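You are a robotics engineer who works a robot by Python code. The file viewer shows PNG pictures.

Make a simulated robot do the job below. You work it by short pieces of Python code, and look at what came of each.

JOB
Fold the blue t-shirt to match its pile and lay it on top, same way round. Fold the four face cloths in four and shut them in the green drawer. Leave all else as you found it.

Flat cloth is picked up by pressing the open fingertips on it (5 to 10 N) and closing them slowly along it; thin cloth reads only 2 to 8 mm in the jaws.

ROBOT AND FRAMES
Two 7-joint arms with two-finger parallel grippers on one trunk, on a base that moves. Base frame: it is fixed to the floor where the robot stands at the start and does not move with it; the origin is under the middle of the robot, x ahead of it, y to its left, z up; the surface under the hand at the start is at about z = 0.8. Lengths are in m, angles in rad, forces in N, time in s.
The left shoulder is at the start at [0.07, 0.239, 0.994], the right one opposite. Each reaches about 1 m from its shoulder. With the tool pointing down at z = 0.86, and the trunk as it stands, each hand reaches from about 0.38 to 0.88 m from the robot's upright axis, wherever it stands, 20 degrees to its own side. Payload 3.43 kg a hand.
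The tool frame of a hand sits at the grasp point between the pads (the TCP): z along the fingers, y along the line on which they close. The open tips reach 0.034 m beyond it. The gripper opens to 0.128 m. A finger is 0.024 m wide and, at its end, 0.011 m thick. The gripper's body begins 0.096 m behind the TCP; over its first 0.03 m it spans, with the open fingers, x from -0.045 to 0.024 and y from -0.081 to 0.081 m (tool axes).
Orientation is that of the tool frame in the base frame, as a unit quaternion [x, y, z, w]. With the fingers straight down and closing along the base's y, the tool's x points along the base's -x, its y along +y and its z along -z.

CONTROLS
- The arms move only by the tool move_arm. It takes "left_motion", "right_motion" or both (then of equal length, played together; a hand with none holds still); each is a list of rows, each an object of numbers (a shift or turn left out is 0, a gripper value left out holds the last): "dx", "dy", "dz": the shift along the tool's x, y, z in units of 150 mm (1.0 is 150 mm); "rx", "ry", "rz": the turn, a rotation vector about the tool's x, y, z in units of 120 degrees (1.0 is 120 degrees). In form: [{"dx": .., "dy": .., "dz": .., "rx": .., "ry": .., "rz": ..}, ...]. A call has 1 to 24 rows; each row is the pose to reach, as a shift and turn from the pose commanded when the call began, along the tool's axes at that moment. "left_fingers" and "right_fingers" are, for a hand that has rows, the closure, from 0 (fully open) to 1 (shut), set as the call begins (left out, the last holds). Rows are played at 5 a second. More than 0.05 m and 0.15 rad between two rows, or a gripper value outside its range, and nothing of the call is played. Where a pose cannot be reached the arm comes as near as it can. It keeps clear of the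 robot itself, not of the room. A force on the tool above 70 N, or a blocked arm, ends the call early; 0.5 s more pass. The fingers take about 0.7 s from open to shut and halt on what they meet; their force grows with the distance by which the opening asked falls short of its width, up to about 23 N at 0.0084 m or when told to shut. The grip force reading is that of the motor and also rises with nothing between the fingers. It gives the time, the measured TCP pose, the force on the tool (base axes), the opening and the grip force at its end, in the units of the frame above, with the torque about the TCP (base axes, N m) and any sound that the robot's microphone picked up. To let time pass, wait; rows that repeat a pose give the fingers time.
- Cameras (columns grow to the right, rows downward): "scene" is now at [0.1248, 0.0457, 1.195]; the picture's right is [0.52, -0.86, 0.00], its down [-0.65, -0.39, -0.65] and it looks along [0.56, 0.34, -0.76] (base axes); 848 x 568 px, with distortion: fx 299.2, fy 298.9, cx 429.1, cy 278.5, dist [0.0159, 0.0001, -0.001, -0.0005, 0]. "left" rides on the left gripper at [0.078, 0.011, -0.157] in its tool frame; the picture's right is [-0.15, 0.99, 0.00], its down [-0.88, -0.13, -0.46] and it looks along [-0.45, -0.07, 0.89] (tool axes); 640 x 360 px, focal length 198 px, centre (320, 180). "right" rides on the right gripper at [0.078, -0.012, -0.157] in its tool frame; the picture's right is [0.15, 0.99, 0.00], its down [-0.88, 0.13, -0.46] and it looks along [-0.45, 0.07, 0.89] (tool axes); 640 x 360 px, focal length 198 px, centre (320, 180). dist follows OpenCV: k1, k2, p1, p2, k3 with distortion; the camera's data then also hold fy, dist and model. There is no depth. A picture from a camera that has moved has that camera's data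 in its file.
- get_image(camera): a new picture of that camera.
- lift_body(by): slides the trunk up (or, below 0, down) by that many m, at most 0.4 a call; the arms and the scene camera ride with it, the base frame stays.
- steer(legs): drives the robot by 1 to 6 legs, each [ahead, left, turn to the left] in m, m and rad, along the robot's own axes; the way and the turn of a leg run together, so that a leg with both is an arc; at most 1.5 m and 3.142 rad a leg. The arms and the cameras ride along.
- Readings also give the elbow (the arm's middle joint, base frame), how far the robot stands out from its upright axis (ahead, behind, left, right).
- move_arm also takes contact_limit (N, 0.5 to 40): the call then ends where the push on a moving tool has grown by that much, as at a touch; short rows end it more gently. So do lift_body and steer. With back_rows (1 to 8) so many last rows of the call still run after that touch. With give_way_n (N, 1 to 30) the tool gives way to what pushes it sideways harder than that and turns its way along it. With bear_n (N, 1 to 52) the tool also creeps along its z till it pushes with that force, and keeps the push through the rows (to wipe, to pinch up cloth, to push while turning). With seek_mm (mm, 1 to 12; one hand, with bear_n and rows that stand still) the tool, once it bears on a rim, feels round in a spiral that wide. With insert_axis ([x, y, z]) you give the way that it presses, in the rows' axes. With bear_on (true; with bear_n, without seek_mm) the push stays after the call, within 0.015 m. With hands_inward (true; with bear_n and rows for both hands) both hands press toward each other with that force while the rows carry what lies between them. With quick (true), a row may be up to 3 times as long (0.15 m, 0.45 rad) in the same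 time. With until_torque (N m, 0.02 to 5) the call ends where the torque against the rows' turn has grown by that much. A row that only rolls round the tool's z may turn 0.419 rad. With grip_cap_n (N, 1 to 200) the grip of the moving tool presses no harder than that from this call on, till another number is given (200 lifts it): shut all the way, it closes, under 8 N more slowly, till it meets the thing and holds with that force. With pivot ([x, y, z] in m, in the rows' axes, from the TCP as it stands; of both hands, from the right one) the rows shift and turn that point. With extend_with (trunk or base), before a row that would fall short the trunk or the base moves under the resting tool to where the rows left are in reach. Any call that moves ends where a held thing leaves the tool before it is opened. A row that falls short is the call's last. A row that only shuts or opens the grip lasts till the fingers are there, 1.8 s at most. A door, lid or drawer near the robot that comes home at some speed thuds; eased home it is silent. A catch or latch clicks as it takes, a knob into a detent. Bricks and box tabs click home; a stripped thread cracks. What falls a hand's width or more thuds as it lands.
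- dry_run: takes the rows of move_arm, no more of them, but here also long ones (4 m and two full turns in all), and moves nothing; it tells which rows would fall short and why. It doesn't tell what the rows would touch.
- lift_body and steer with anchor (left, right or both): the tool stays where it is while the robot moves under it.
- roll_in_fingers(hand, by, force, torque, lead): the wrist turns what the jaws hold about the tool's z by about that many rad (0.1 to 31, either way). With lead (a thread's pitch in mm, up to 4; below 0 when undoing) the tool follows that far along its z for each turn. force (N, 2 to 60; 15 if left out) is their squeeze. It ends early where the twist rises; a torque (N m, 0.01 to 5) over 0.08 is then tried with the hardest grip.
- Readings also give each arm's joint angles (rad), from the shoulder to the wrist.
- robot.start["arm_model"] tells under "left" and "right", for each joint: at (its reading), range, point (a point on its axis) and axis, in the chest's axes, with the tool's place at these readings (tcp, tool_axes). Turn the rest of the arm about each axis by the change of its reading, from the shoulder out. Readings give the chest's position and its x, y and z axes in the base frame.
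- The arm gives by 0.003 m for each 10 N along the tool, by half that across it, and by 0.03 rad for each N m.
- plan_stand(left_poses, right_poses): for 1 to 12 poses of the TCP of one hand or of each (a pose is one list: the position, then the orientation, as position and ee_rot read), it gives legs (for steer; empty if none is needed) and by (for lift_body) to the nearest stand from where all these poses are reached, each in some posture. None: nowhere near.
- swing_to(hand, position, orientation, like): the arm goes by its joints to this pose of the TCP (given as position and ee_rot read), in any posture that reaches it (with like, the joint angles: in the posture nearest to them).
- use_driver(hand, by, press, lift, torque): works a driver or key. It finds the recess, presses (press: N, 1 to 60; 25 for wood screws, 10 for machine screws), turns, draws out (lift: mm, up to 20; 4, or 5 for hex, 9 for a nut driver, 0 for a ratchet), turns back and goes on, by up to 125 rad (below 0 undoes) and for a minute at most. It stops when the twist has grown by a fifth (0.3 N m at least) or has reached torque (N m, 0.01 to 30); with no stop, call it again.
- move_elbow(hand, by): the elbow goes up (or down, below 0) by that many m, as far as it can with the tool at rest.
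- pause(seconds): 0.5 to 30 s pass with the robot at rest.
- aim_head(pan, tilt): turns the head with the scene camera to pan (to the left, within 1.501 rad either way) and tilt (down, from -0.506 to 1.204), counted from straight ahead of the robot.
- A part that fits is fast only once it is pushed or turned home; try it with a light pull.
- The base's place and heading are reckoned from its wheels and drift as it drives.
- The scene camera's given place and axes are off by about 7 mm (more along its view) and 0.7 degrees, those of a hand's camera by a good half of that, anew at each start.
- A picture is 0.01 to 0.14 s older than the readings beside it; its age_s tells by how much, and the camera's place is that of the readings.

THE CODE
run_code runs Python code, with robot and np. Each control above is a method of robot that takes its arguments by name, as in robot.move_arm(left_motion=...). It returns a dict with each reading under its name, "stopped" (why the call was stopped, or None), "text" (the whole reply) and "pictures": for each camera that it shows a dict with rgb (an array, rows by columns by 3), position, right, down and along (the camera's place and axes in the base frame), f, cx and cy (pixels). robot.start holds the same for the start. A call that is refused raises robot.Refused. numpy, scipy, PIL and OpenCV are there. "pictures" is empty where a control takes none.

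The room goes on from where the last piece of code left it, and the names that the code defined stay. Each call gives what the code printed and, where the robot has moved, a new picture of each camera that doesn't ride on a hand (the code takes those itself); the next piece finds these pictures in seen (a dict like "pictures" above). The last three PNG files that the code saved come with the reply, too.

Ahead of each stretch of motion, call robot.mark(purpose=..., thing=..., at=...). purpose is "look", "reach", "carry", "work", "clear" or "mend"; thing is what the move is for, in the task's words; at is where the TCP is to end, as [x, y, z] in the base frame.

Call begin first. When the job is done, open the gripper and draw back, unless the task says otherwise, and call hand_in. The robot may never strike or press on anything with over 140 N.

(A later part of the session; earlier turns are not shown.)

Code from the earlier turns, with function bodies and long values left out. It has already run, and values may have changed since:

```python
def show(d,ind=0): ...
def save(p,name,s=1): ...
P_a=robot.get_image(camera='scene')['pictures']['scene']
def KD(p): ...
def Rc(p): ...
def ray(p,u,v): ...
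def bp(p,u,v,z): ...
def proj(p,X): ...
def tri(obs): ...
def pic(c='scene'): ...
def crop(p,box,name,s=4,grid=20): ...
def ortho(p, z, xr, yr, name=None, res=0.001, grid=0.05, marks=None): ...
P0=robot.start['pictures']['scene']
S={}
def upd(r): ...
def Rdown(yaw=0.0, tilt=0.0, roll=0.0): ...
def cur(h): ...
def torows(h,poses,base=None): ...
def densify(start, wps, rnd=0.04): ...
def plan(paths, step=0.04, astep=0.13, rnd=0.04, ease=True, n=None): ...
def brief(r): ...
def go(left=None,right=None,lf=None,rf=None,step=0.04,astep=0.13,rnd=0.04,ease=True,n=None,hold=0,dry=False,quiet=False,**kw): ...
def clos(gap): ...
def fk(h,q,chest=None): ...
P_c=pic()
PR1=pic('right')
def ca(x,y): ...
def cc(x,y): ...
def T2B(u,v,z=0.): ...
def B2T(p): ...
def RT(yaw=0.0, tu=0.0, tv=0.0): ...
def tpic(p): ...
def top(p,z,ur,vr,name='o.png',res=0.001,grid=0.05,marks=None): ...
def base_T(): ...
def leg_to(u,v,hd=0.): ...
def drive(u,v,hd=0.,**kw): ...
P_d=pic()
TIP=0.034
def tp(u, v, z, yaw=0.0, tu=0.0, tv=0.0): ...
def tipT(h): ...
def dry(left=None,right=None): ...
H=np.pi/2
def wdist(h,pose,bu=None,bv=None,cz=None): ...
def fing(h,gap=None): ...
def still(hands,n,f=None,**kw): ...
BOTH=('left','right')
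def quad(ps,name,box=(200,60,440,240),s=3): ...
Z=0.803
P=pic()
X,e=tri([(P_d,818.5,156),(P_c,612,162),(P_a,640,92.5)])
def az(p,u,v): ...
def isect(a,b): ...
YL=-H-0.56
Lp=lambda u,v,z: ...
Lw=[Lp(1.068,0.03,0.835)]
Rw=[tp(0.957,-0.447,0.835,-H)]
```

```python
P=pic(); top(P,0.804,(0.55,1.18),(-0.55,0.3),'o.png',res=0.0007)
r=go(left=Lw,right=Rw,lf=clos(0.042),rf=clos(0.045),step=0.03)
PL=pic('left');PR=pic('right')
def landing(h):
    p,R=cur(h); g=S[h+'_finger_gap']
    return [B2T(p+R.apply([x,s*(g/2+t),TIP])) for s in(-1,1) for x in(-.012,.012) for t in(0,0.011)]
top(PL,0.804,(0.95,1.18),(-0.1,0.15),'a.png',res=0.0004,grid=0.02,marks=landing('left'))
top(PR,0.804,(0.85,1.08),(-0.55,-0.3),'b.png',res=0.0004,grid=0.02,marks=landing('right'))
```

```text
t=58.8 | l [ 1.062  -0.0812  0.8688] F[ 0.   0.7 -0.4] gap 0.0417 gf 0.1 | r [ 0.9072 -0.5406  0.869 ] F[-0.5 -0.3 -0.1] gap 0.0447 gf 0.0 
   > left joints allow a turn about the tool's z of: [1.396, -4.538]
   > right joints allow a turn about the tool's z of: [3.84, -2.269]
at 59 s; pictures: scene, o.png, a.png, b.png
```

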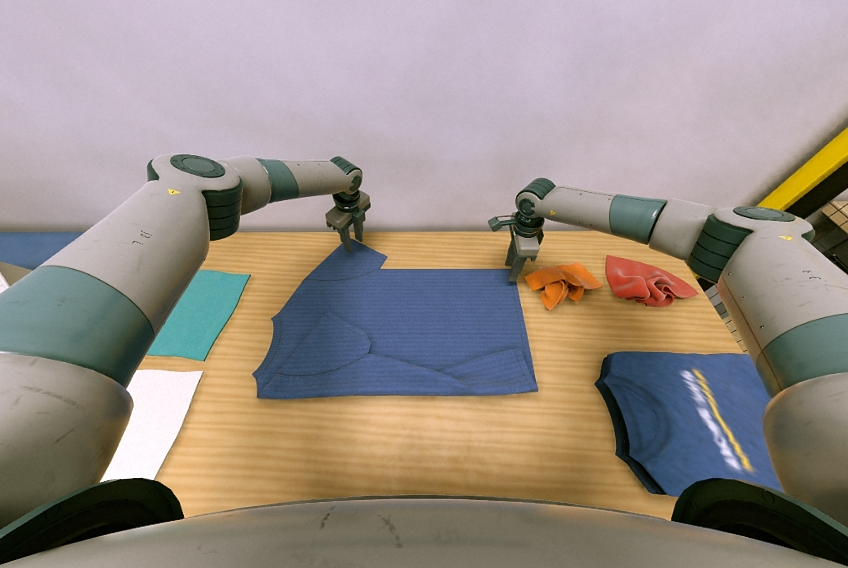

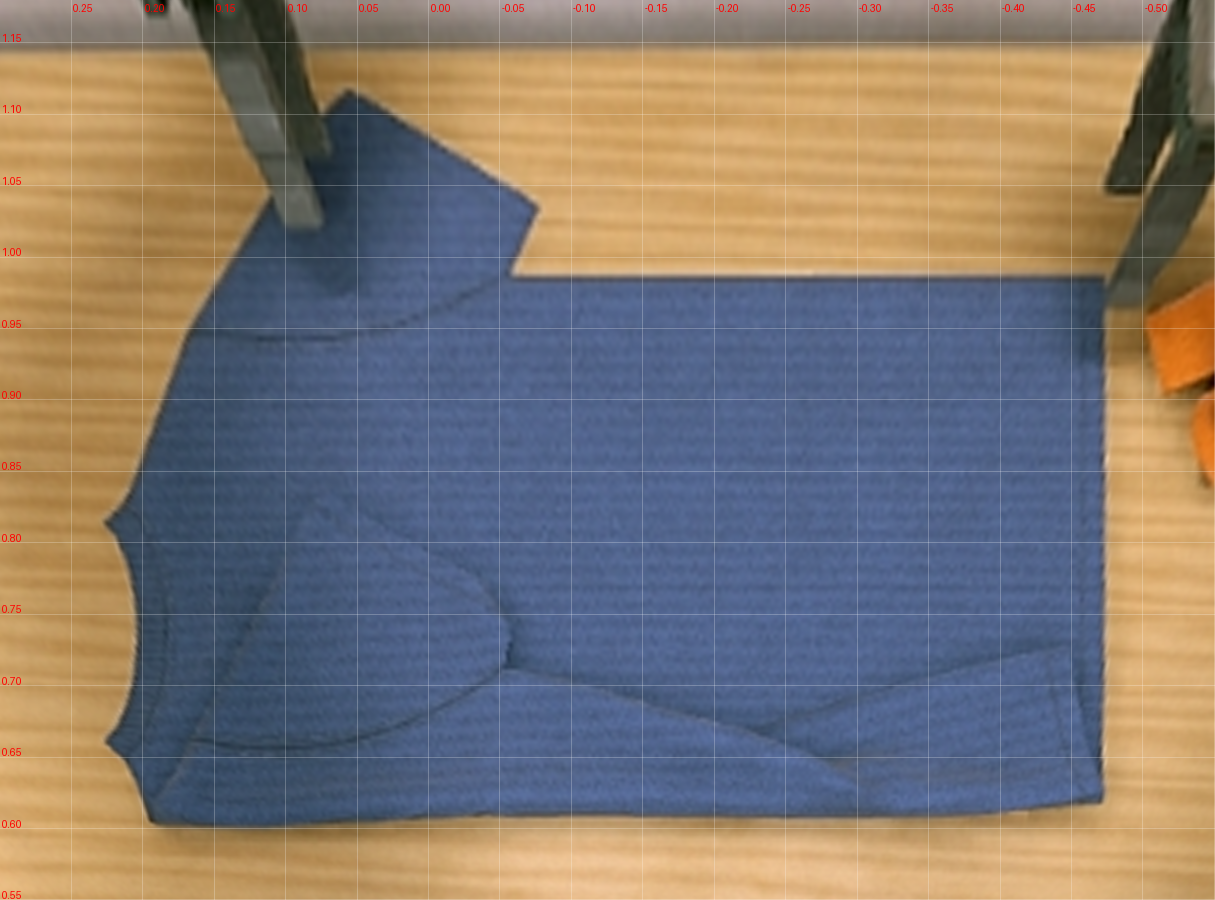

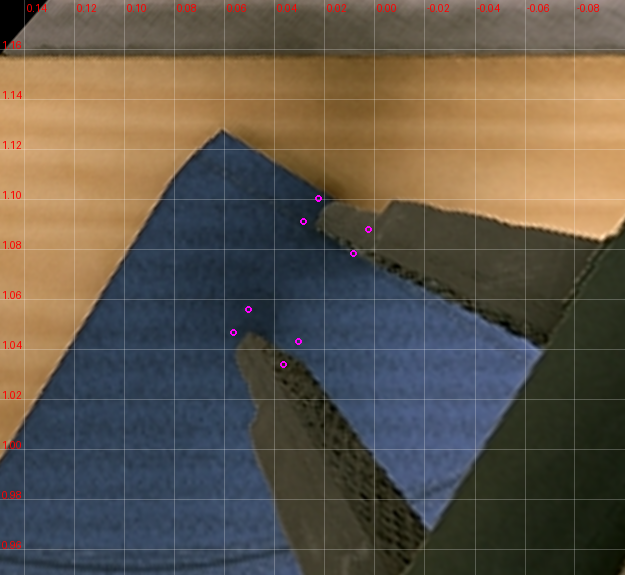

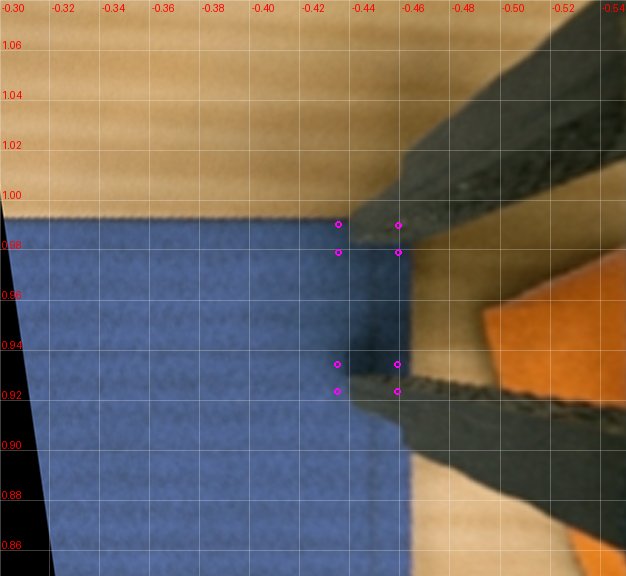

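```python
robot.mark(purpose="work", thing="blue t-shirt, pinch far sleeve and hem corner", at=list(T2B(1.074,0.03,0.837)))
r=go(left=[Lp(1.074,0.03,0.809)],right=[tp(0.964,-0.447,0.807,-H)],step=0.015)
r=still(BOTH,4,bear_n=7)
r=still(BOTH,5,f=1.0,bear_n=7,grip_cap_n=7)
print(tipT('left'),tipT('right'))
PL=pic('left');PR=pic('right'); quad([PL,PR],'a.png')
P=pic(); top(P,0.804,(0.55,1.18),(-0.55,0.3),'o.png',res=0.0007)
```

```text
t=59.8 | l [ 1.0693 -0.081   0.8427] F[ 0.2 -0.8  0.5] gap 0.0417 gf 0.1 | r [ 0.9146 -0.5412  0.8413] F[-0.4  0.1  0.4] gap 0.0447 gf 0.2 
   > left joints allow a turn about the tool's z of: [1.396, -4.538]
   > right joints allow a turn about the tool's z of: [4.363, -2.094]
t=60.9 | l [ 1.0697 -0.0805  0.838 ] F[-0.7 -0.5  7.5] gap 0.0417 gf 0.1 | r [ 0.9147 -0.5413  0.8363] F[0.  0.1 8.4] gap 0.0447 gf 0.1 
   > left joints allow a turn about the tool's z of: [1.222, -4.538]
   > right joints allow a turn about the tool's z of: [4.363, -2.094]
t=65.1 | l [ 1.0704 -0.0804  0.838 ] F[ 1.1 -0.6  7.3] gap 0.0042 gf 7.2 | r [ 0.9154 -0.5413  0.8364] F[-1.1  0.4  7.1] gap 0.0054 gf 8.8 
   > left joints allow a turn about the tool's z of: [1.222, -4.538]
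   > right joints allow a turn about the tool's z of: [4.363, -2.094]
[1.0758 0.0311 0.8044] [ 0.9648 -0.4472  0.8024]
at 65 s; pictures: scene, a.png, o.png
```

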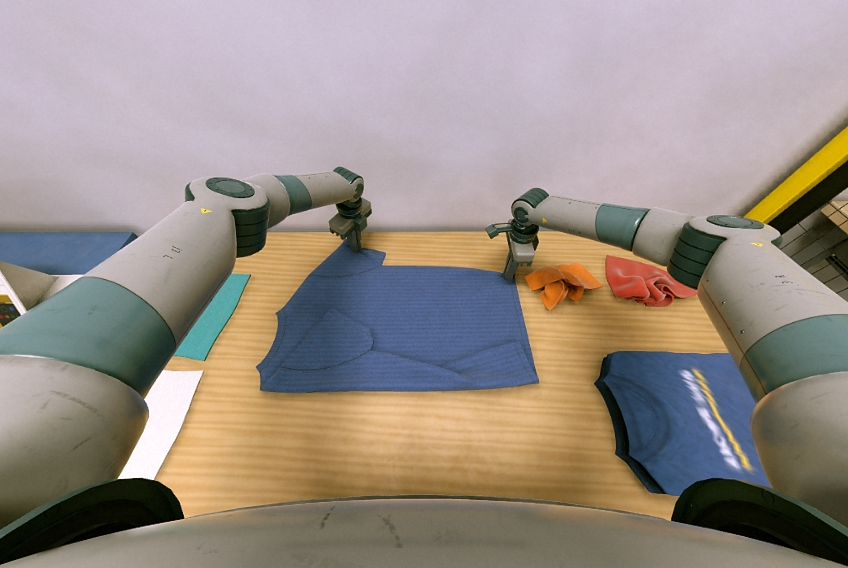

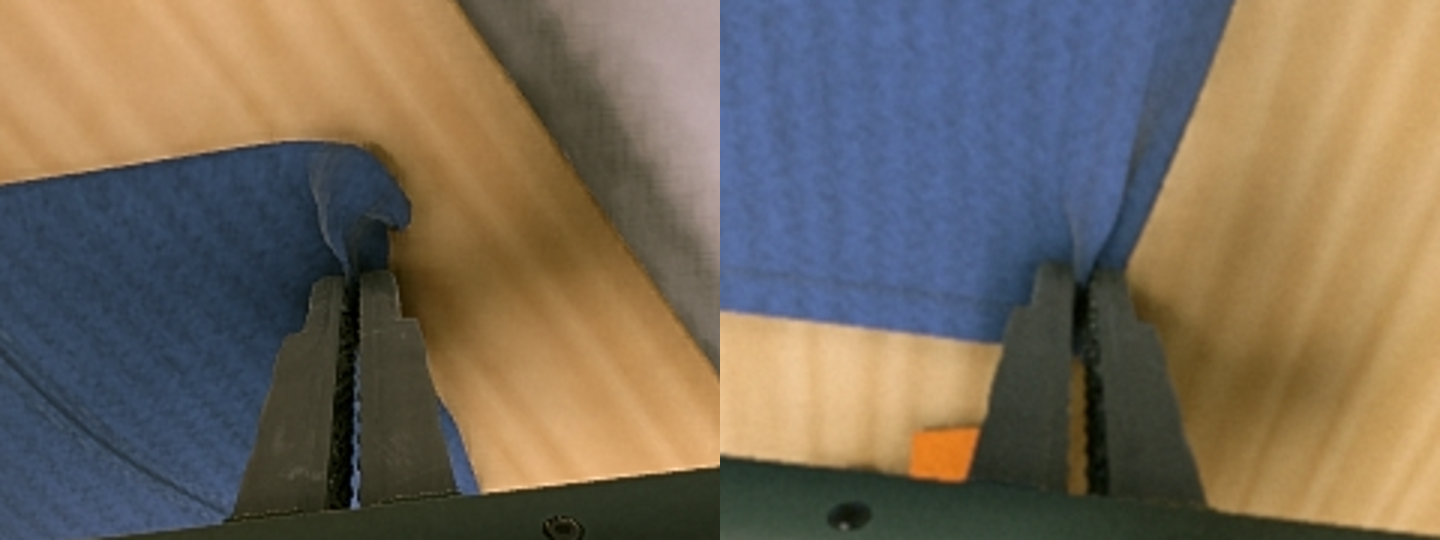

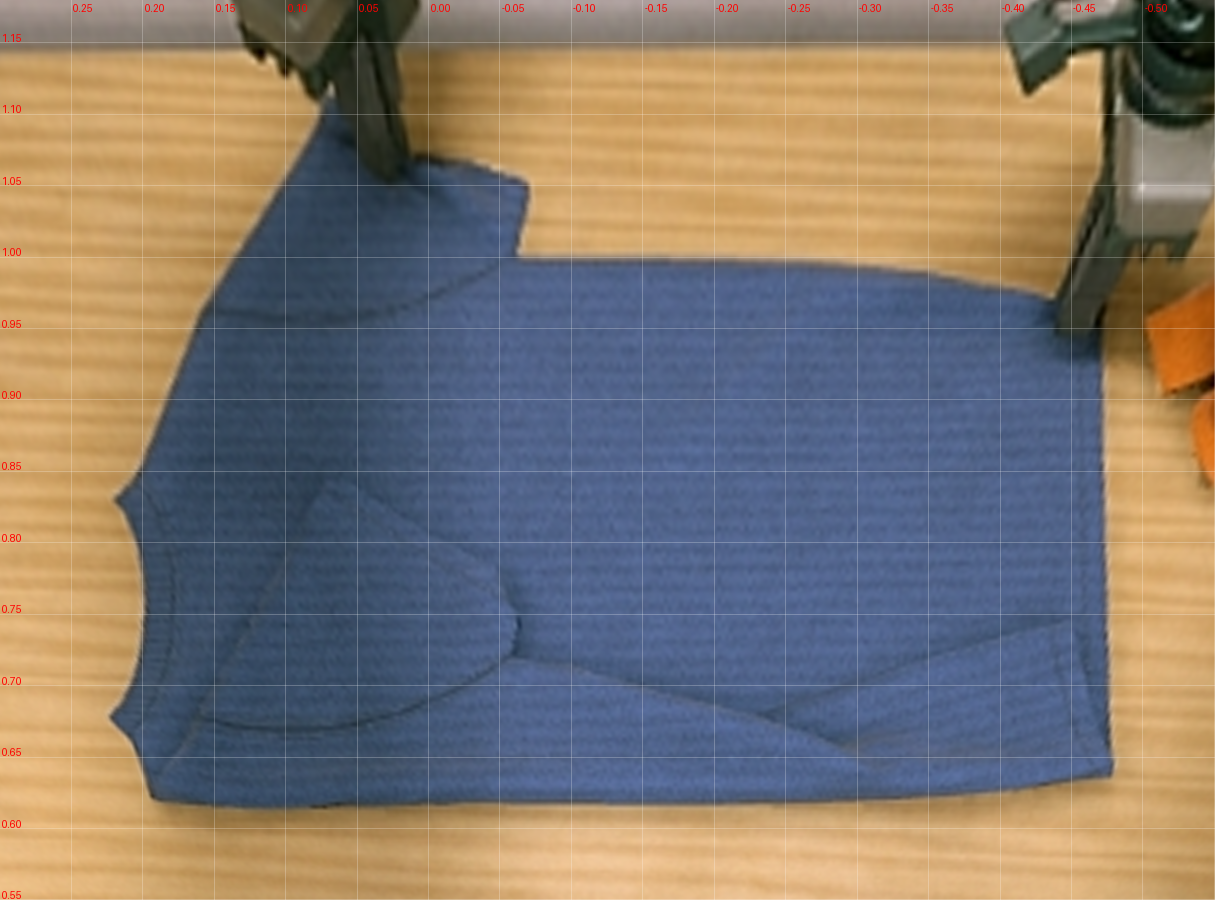

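```python
F=0.90
robot.mark(purpose="work", thing="blue t-shirt, fold the far side in", at=list(T2B(0.71,0.03,0.855)))
Lw=[tp(F+0.12,0.031,Z+0.088,-H-0.4,0.15,0.1),tp(F-0.015,0.031,Z+0.155,-H-0.05,0.3,0.1),tp(F-0.125,0.031,Z+0.10,-H+0.25,0.5,0.18),tp(F-0.17,0.031,Z+0.028,-H+0.4,0.65,0.27)]
F2=0.908
Rw=[tp(F2-a,-0.447,Z+h,-H,t) for (a,h),t in zip([(-0.037,0.032),(0.012,0.06),(0.043,0.048),(0.053,0.022)],[0.05,0.2,0.38,0.5])]
r=go(left=Lw,right=Rw,step=0.025,rnd=0.06,dry=True)
if 'every row' in r['text']:
    r=go(left=Lw,right=Rw,step=0.025,rnd=0.06,lf=1,rf=1,grip_cap_n=200)
    print(tipT('left'),tipT('right'))
    PL=pic('left');PR=pic('right'); save(PL,'a.png',2); save(PR,'b.png',2)
    P=pic(); top(P,0.808,(0.55,1.18),(-0.55,0.3),'o.png',res=0.0007)
```

```text
dry 20 rows: every row is in reach
t=70.5 | l [ 0.7079 -0.0467  0.8526] F[ 1.  -2.2 -0.2] gap 0.0036 gf 22.7 | r [ 0.7887 -0.5281  0.8513] F[-0.5  0.2 -0.8] gap 0.0042 gf 22.9 
   > left joints allow a turn about the tool's z of: [4.189, -4.189]
   > right joints allow a turn about the tool's z of: [3.84, -3.491]
[0.7293 0.0325 0.8266] [ 0.8538 -0.4469  0.8215]
at 70 s; pictures: scene, a.png, b.png, o.png
```

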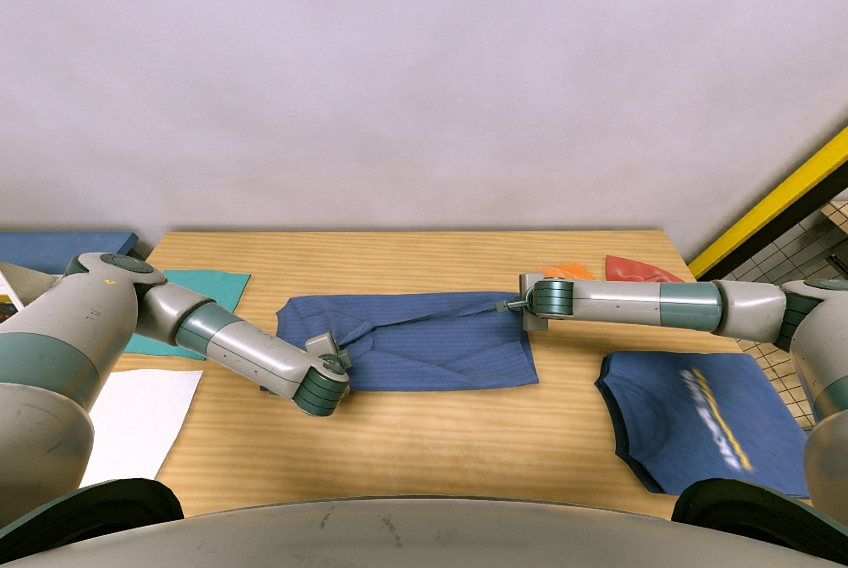

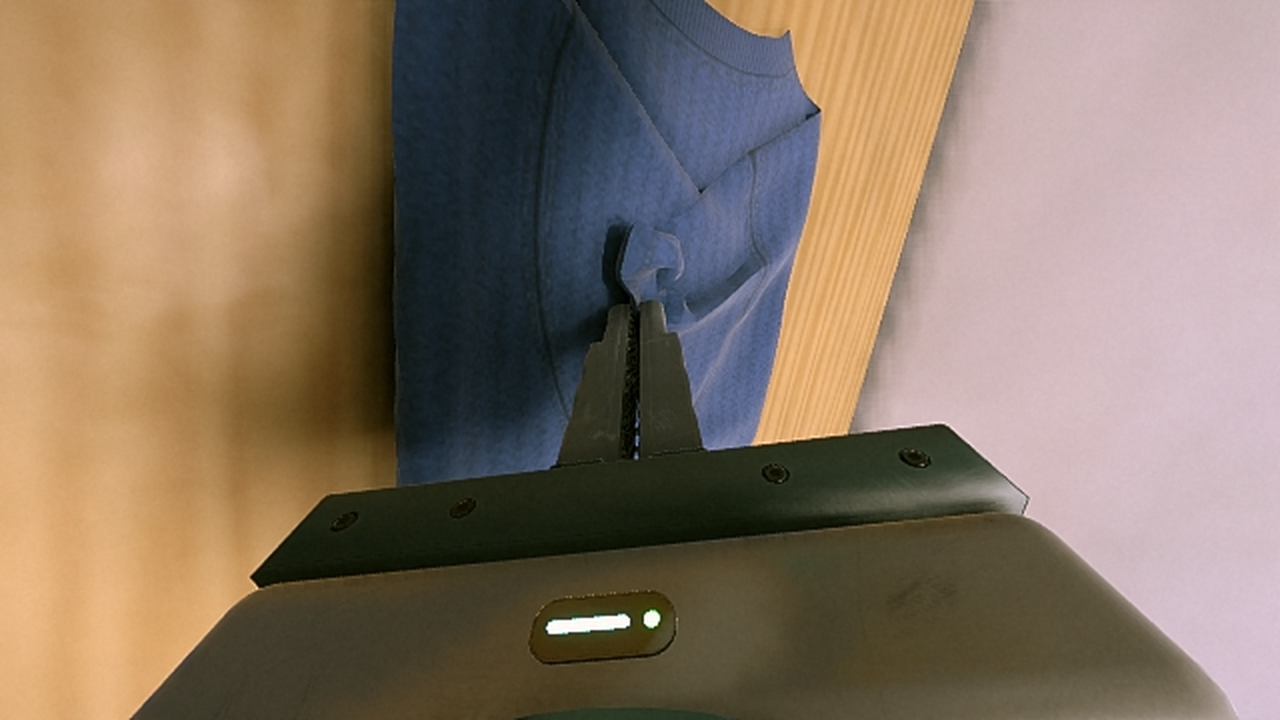

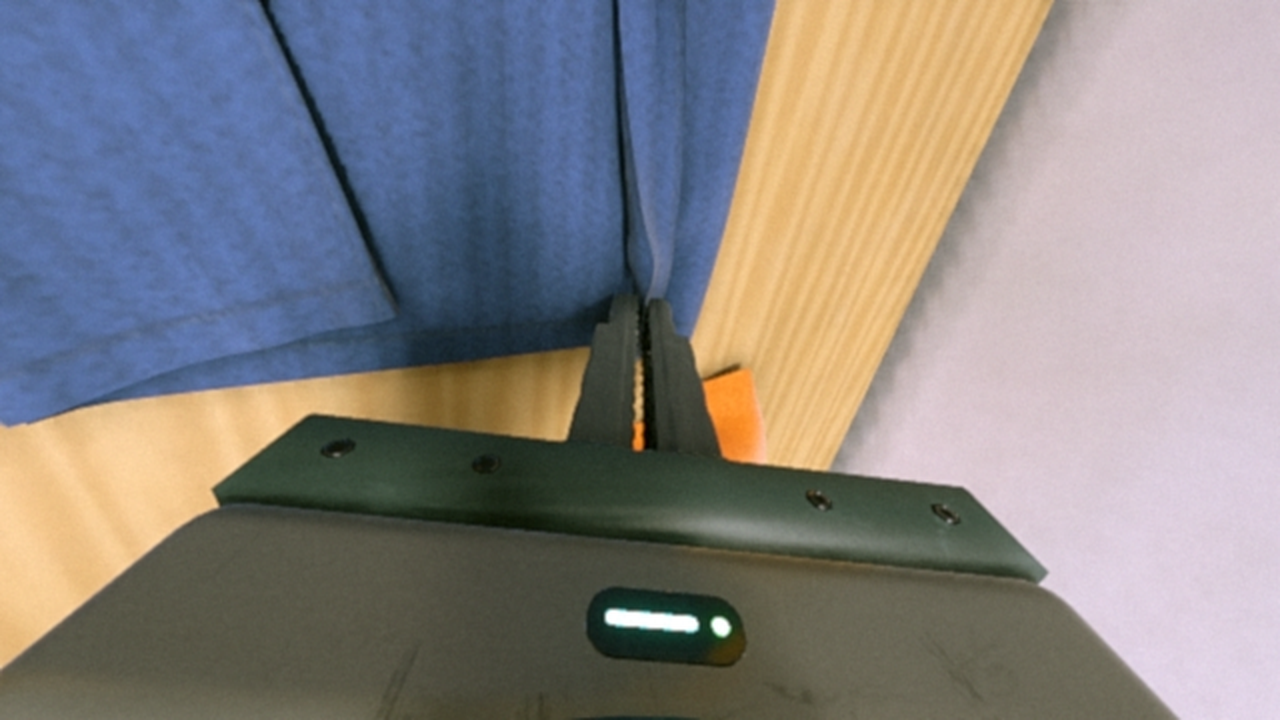

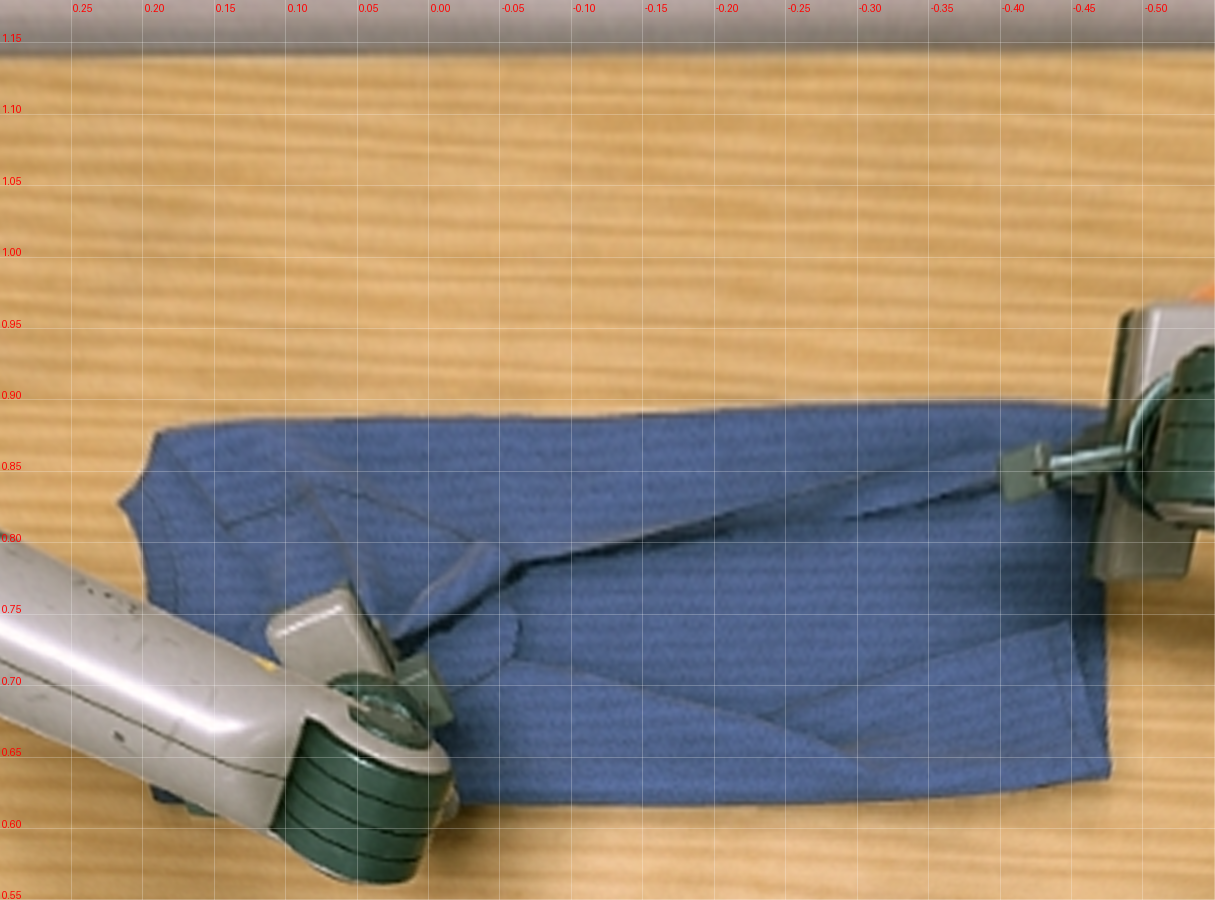

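```python
robot.mark(purpose="clear", thing="blue t-shirt, far side", at=list(T2B(0.66,0.02,0.90)))
Lw=[tp(0.722,0.029,0.833,-H+0.4,0.65,0.27),tp(0.675,0.015,0.872,-H+0.4,0.55,0.2)]
Rw=[tp(0.848,-0.447,0.828,-H,0.5),tp(0.80,-0.447,0.87,-H,0.35)]
r=go(left=Lw,right=Rw,step=0.012,lf=clos(0.032),rf=clos(0.04))
PL=pic('left');PR=pic('right'); save(PL,'a.png',2); save(PR,'b.png',2)
P=pic(); top(P,0.808,(0.55,1.0),(-0.55,0.3),'o.png',res=0.0007)
```

```text
t=72.5 | l [ 0.655  -0.0576  0.9003] F[ 0.8 -1.2 -1.5] gap 0.0315 gf 0.1 | r [ 0.7398 -0.5243  0.9017] F[-0.6  0.2 -0.6] gap 0.0402 gf 0.0 
   > left joints allow a turn about the tool's z of: [4.189, -4.189]
   > right joints allow a turn about the tool's z of: [4.014, -3.491]
at 72 s; pictures: scene, a.png, b.png, o.png
```

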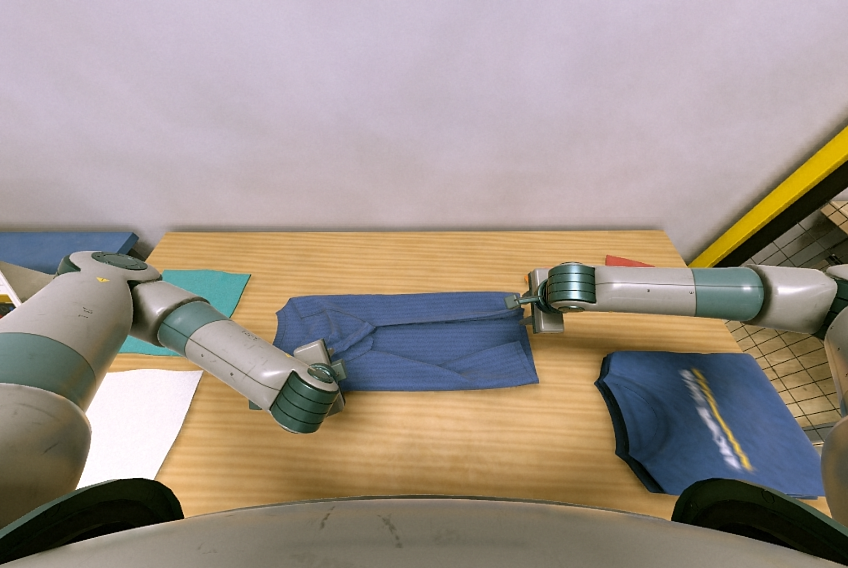

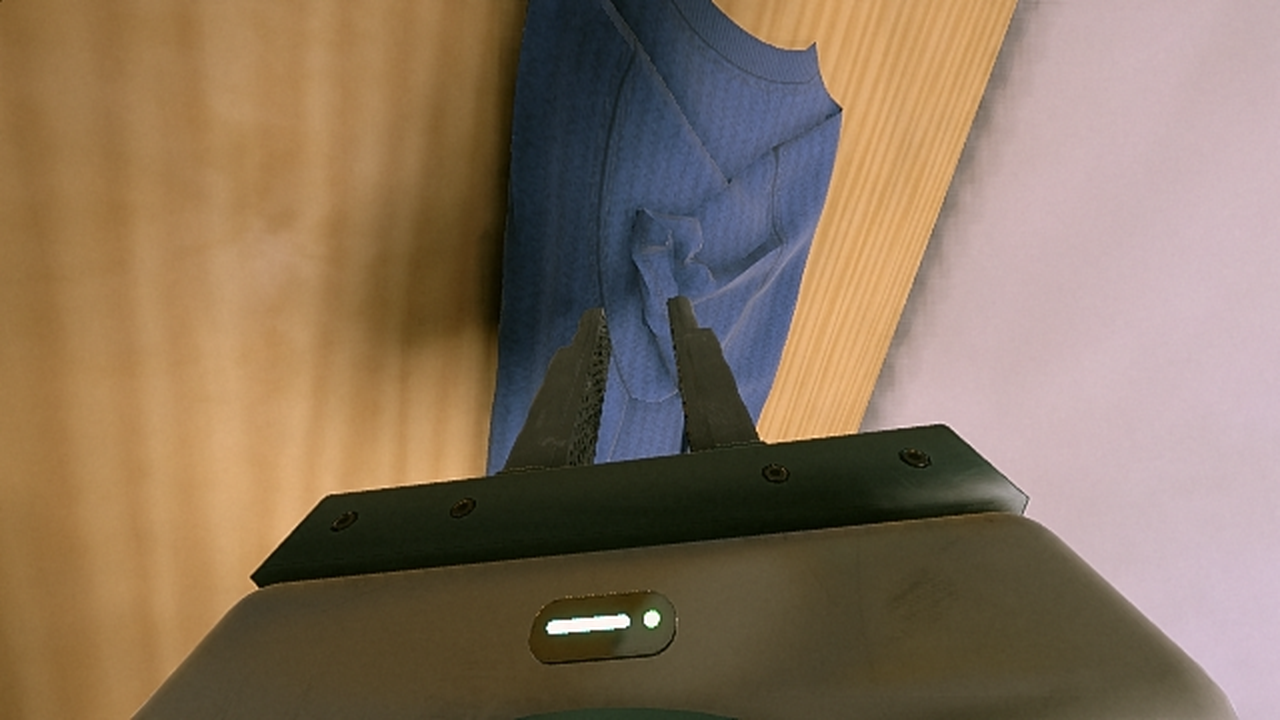

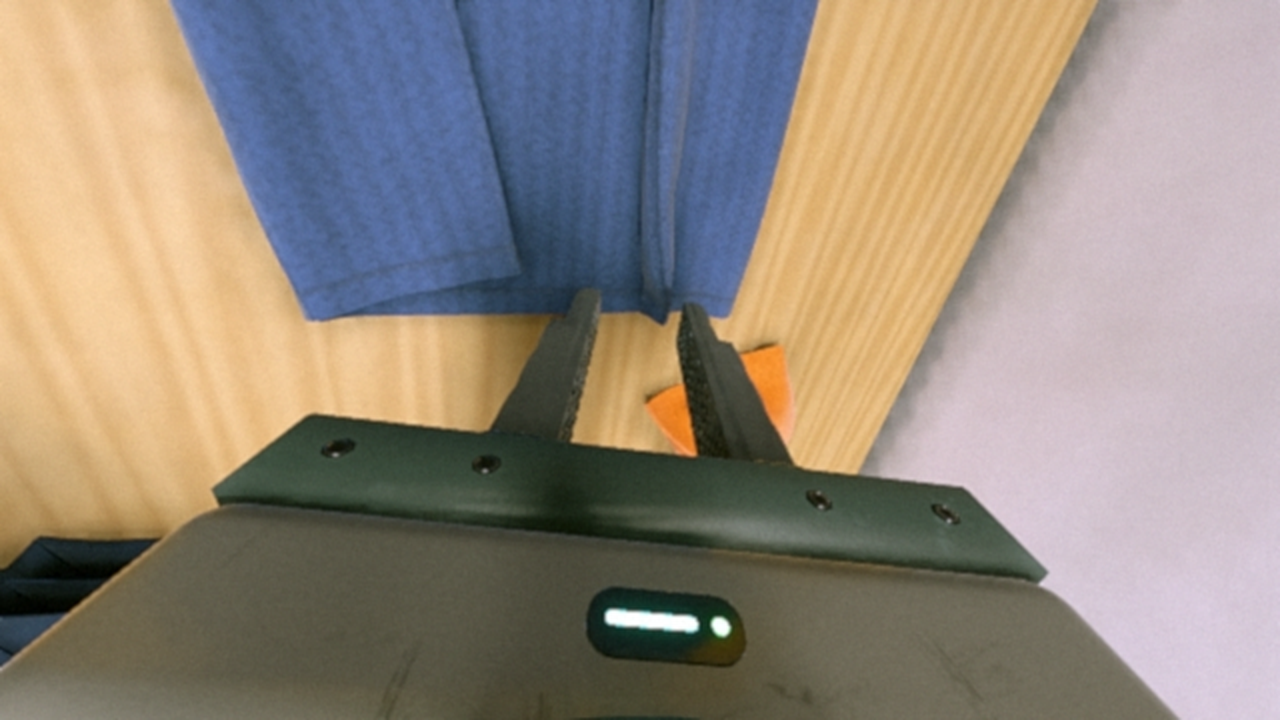

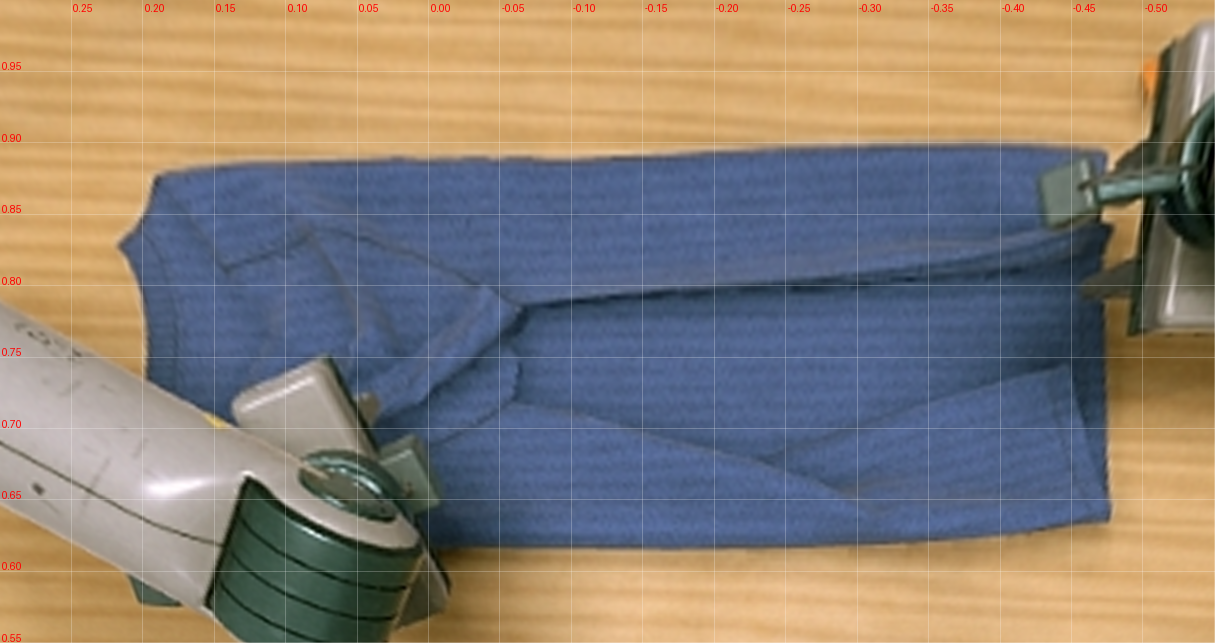

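```python
top(PL,0.818,(0.6,0.92),(-0.12,0.24),'a.png',res=0.0004,grid=0.02)
top(PR,0.812,(0.72,0.94),(-0.52,-0.2),'b.png',res=0.0004,grid=0.02)
```

```text
at 72 s; pictures: a.png, b.png
```

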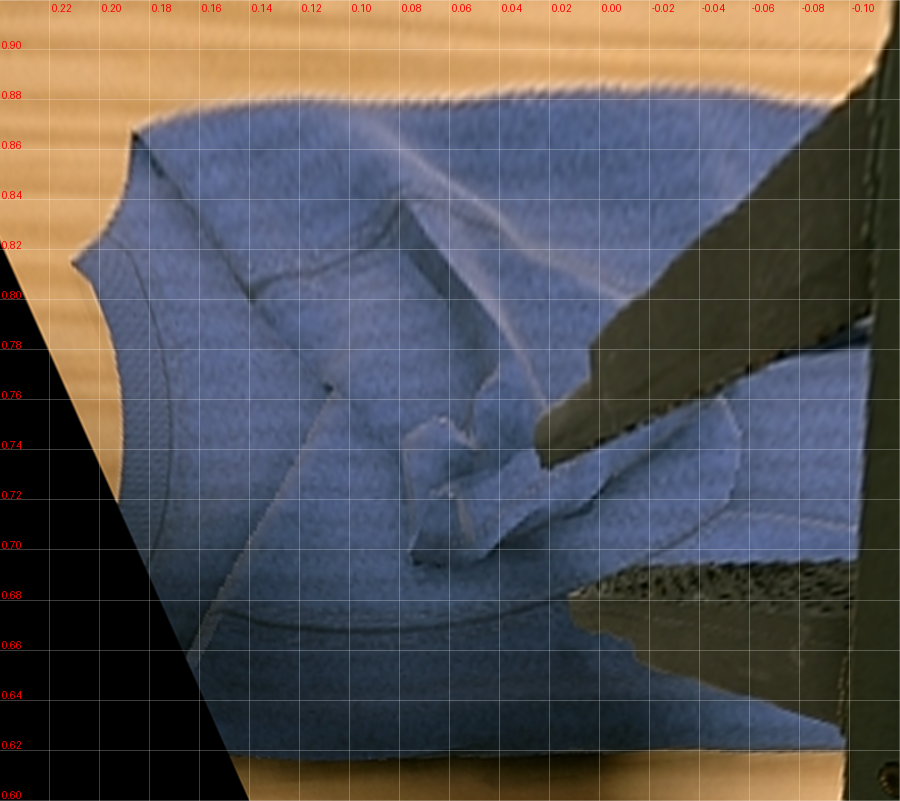

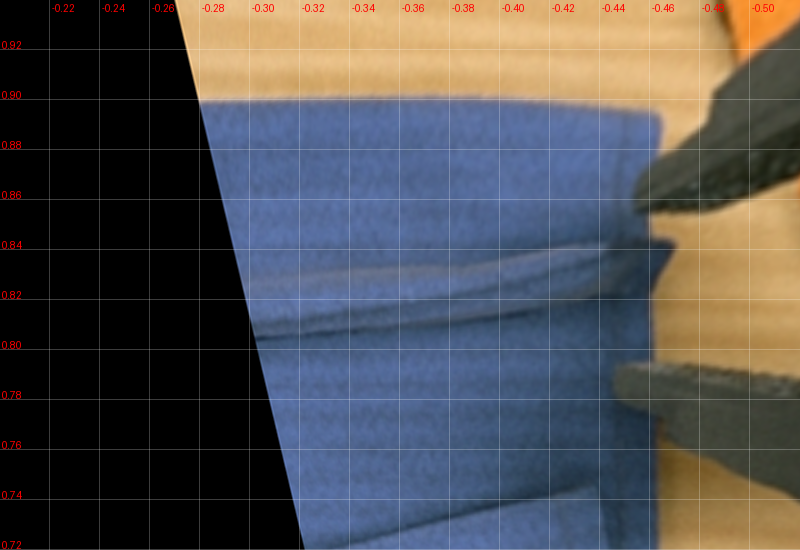

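```python
robot.mark(purpose="work", thing="blue t-shirt, brush the far flap's edges flat", at=list(T2B(0.685,0.062,0.90)))
Lw=[tp(0.77,0.058,0.858,-H,0.1),tp(0.79,0.062,0.8175,-H,0.0),tp(0.675,0.062,0.8165,-H,0.0),tp(0.69,0.062,0.87,-H,0.0)]
Rw=[tp(0.862,-0.44,0.85,-H,0.1),tp(0.872,-0.435,0.813,-H,0.0),tp(0.80,-0.435,0.8115,-H,0.0),tp(0.80,-0.435,0.87,-H,0.0)]
r=go(left=Lw,right=Rw,step=0.02,rnd=0.008,lf=1,rf=1)
PL=pic('left');PR=pic('right'); save(PL,'a.png',2); save(PR,'b.png',2)
P=pic(); top(P,0.808,(0.55,1.0),(-0.55,0.3),'o.png',res=0.0007)
```

```text
t=76.5 | l [ 0.6923 -0.0058  0.9036] F[-1.  -1.1 -1.5] gap 0.0000 gf 18.2 | r [ 0.7522 -0.5118  0.9043] F[-0.2  0.  -0.2] gap 0.0000 gf 17.2 
   > left joints allow a turn about the tool's z of: [2.967, -3.316]
   > right joints allow a turn about the tool's z of: [3.665, -2.793]
at 77 s; pictures: scene, a.png, b.png, o.png
```

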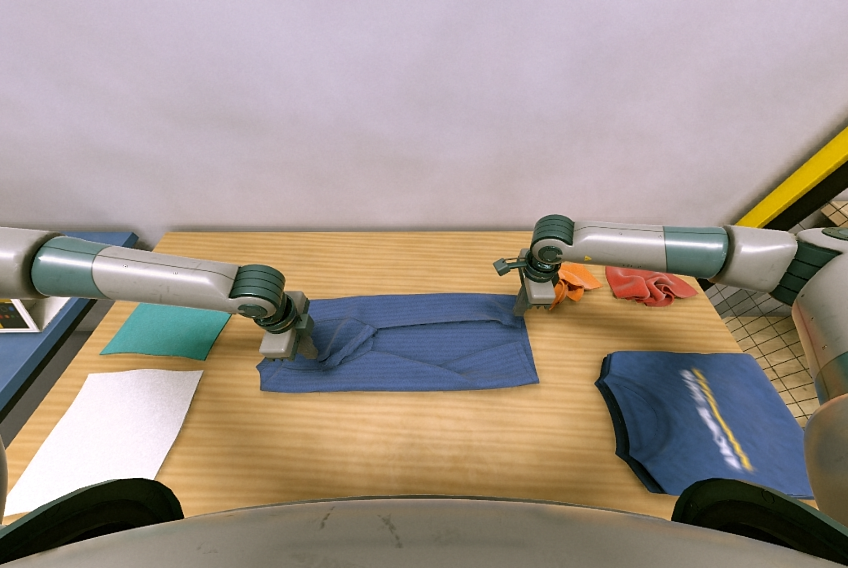

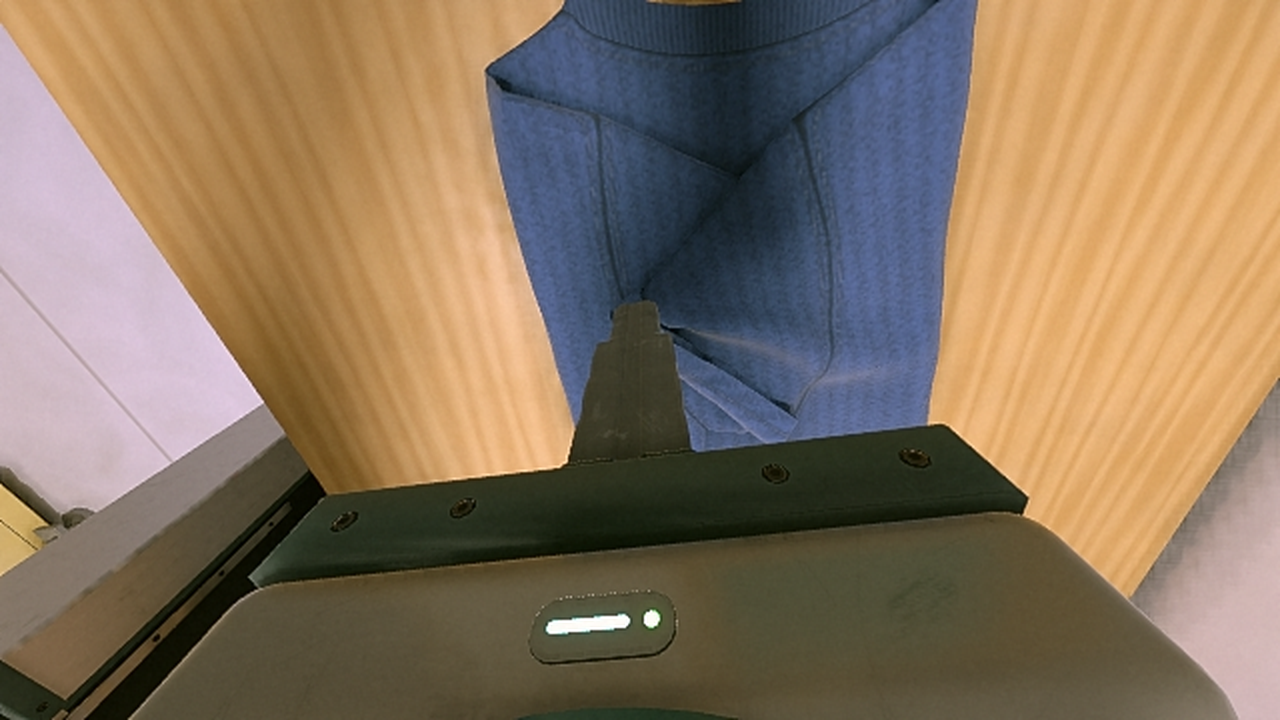

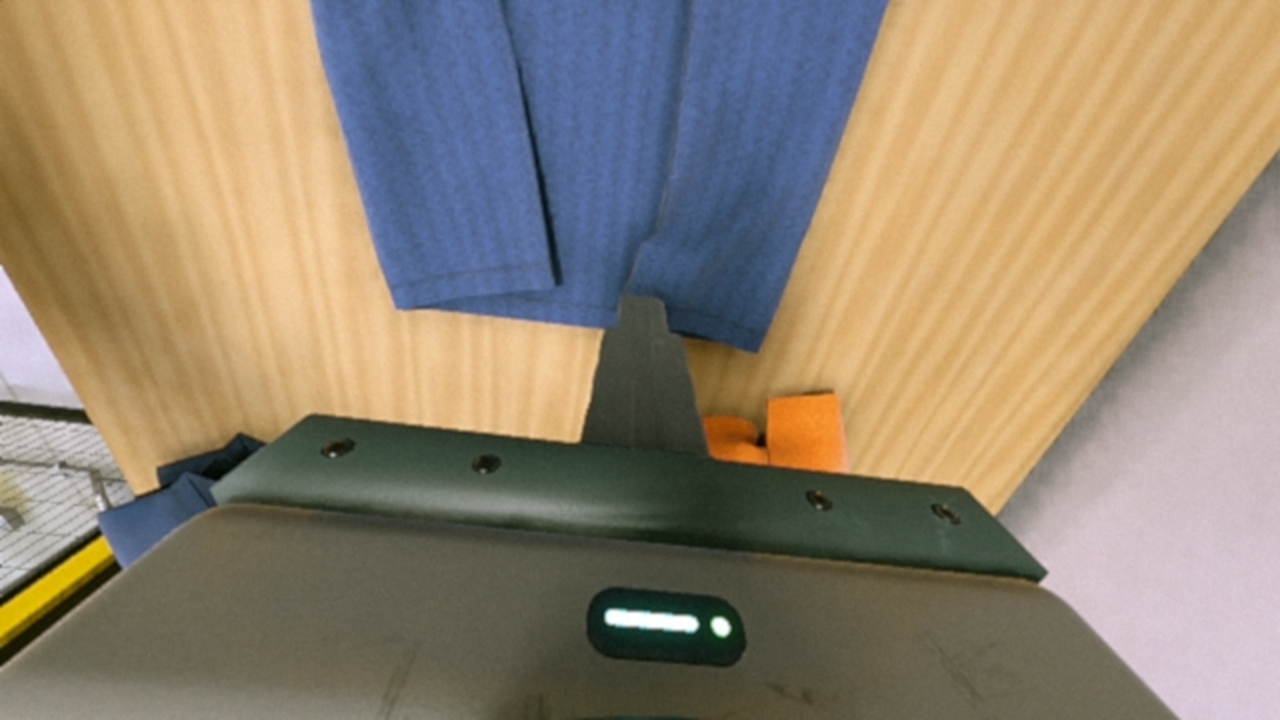

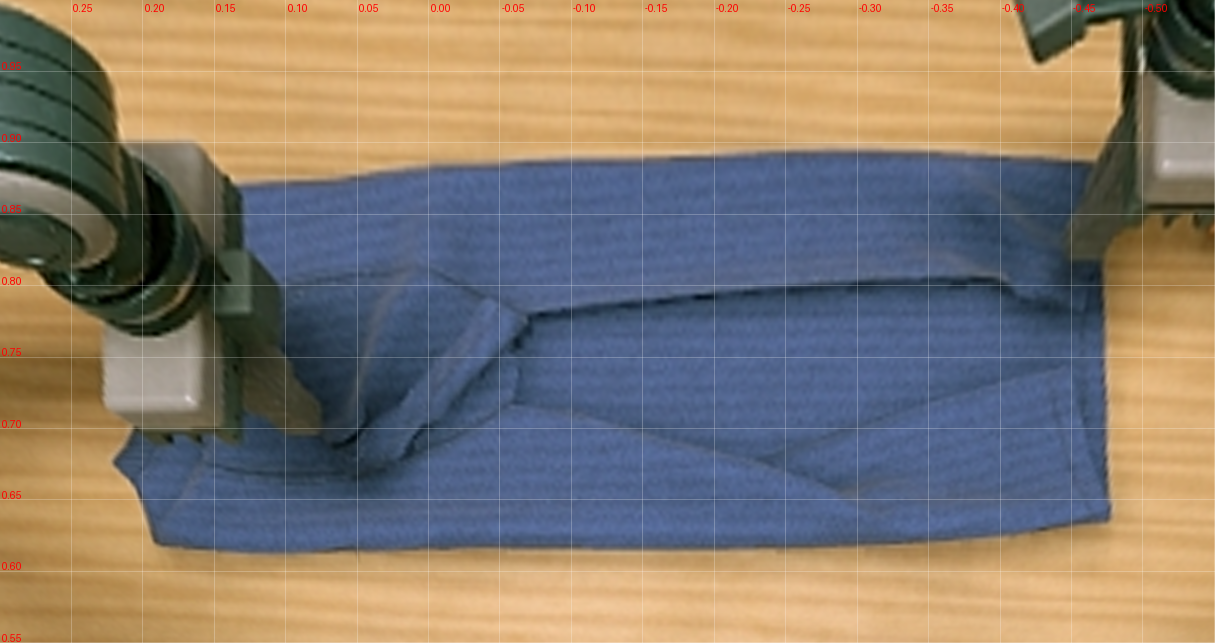

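```python
PI=np.pi
Lw=[tp(0.66,-0.25,0.88,-0.7),tp(0.672,-0.447,0.84,0)]; Rw=[tp(0.85,-0.445,0.88,-H-0.9),tp(0.868,-0.447,0.84,-PI)]
dry(left=Lw+[tp(0.672,-0.447,0.80,0),tp(0.672,-0.30,1.045,0)],right=Rw+[tp(0.868,-0.447,0.80,-PI),tp(0.868,-0.30,1.045,-PI)])
# the end of the fold, as seen from a base 0.33 m further left
d=0.33
dry(left=[tp(0.66,-0.25,0.88,-0.7),tp(0.672,-0.30,1.045,0),tp(0.672,0.168-d,0.83,0,0,-0.45)],right=[tp(0.85,-0.445,0.88,-H-0.9),tp(0.868,-0.30,1.045,-PI),tp(0.868,0.168-d,0.83,-PI,0,-0.45)])
for n,uv in [('right foot',(603,452)),('left foot',(238,447))]: print(n,B2T(bp(P_d,*uv,0.02)))
```

```text
every row is in reach
every row is in reach
right foot [ 0.4105 -0.9426  0.02  ]
left foot [0.4172 0.6084 0.02  ]
at 77 s; pictures: scene
```

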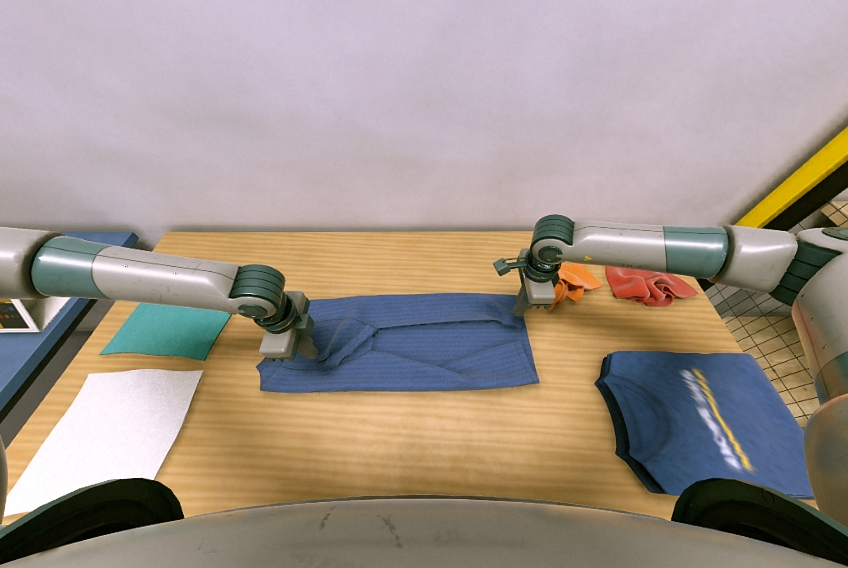

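```python
robot.mark(purpose="reach", thing="blue t-shirt, hem corners", at=list(T2B(0.672,-0.447,0.874)))
r=go(left=Lw,right=Rw,lf=clos(0.042),rf=clos(0.042),rnd=0.08)
PL=pic('left');PR=pic('right')
top(PL,0.806,(0.58,0.82),(-0.56,-0.32),'a.png',res=0.0004,grid=0.02,marks=landing('left'))
top(PR,0.806,(0.74,0.98),(-0.56,-0.32),'b.png',res=0.0004,grid=0.02,marks=landing('right'))
P=pic(); top(P,0.808,(0.55,1.0),(-0.55,0.3),'o.png',res=0.0007)
```

```text
t=80.2 | l [ 0.6239 -0.5131  0.8742] F[ 0.8  1.  -0.5] gap 0.0420 gf 0.0 | r [ 0.8191 -0.5324  0.874 ] F[-0.6  0.2  0. ] gap 0.0417 gf 0.2 
   > left joints allow a turn about the tool's z of: [4.887, -1.396]
   > right joints allow a turn about the tool's z of: [2.094, -4.014]
at 80 s; pictures: scene, a.png, b.png, o.png
```

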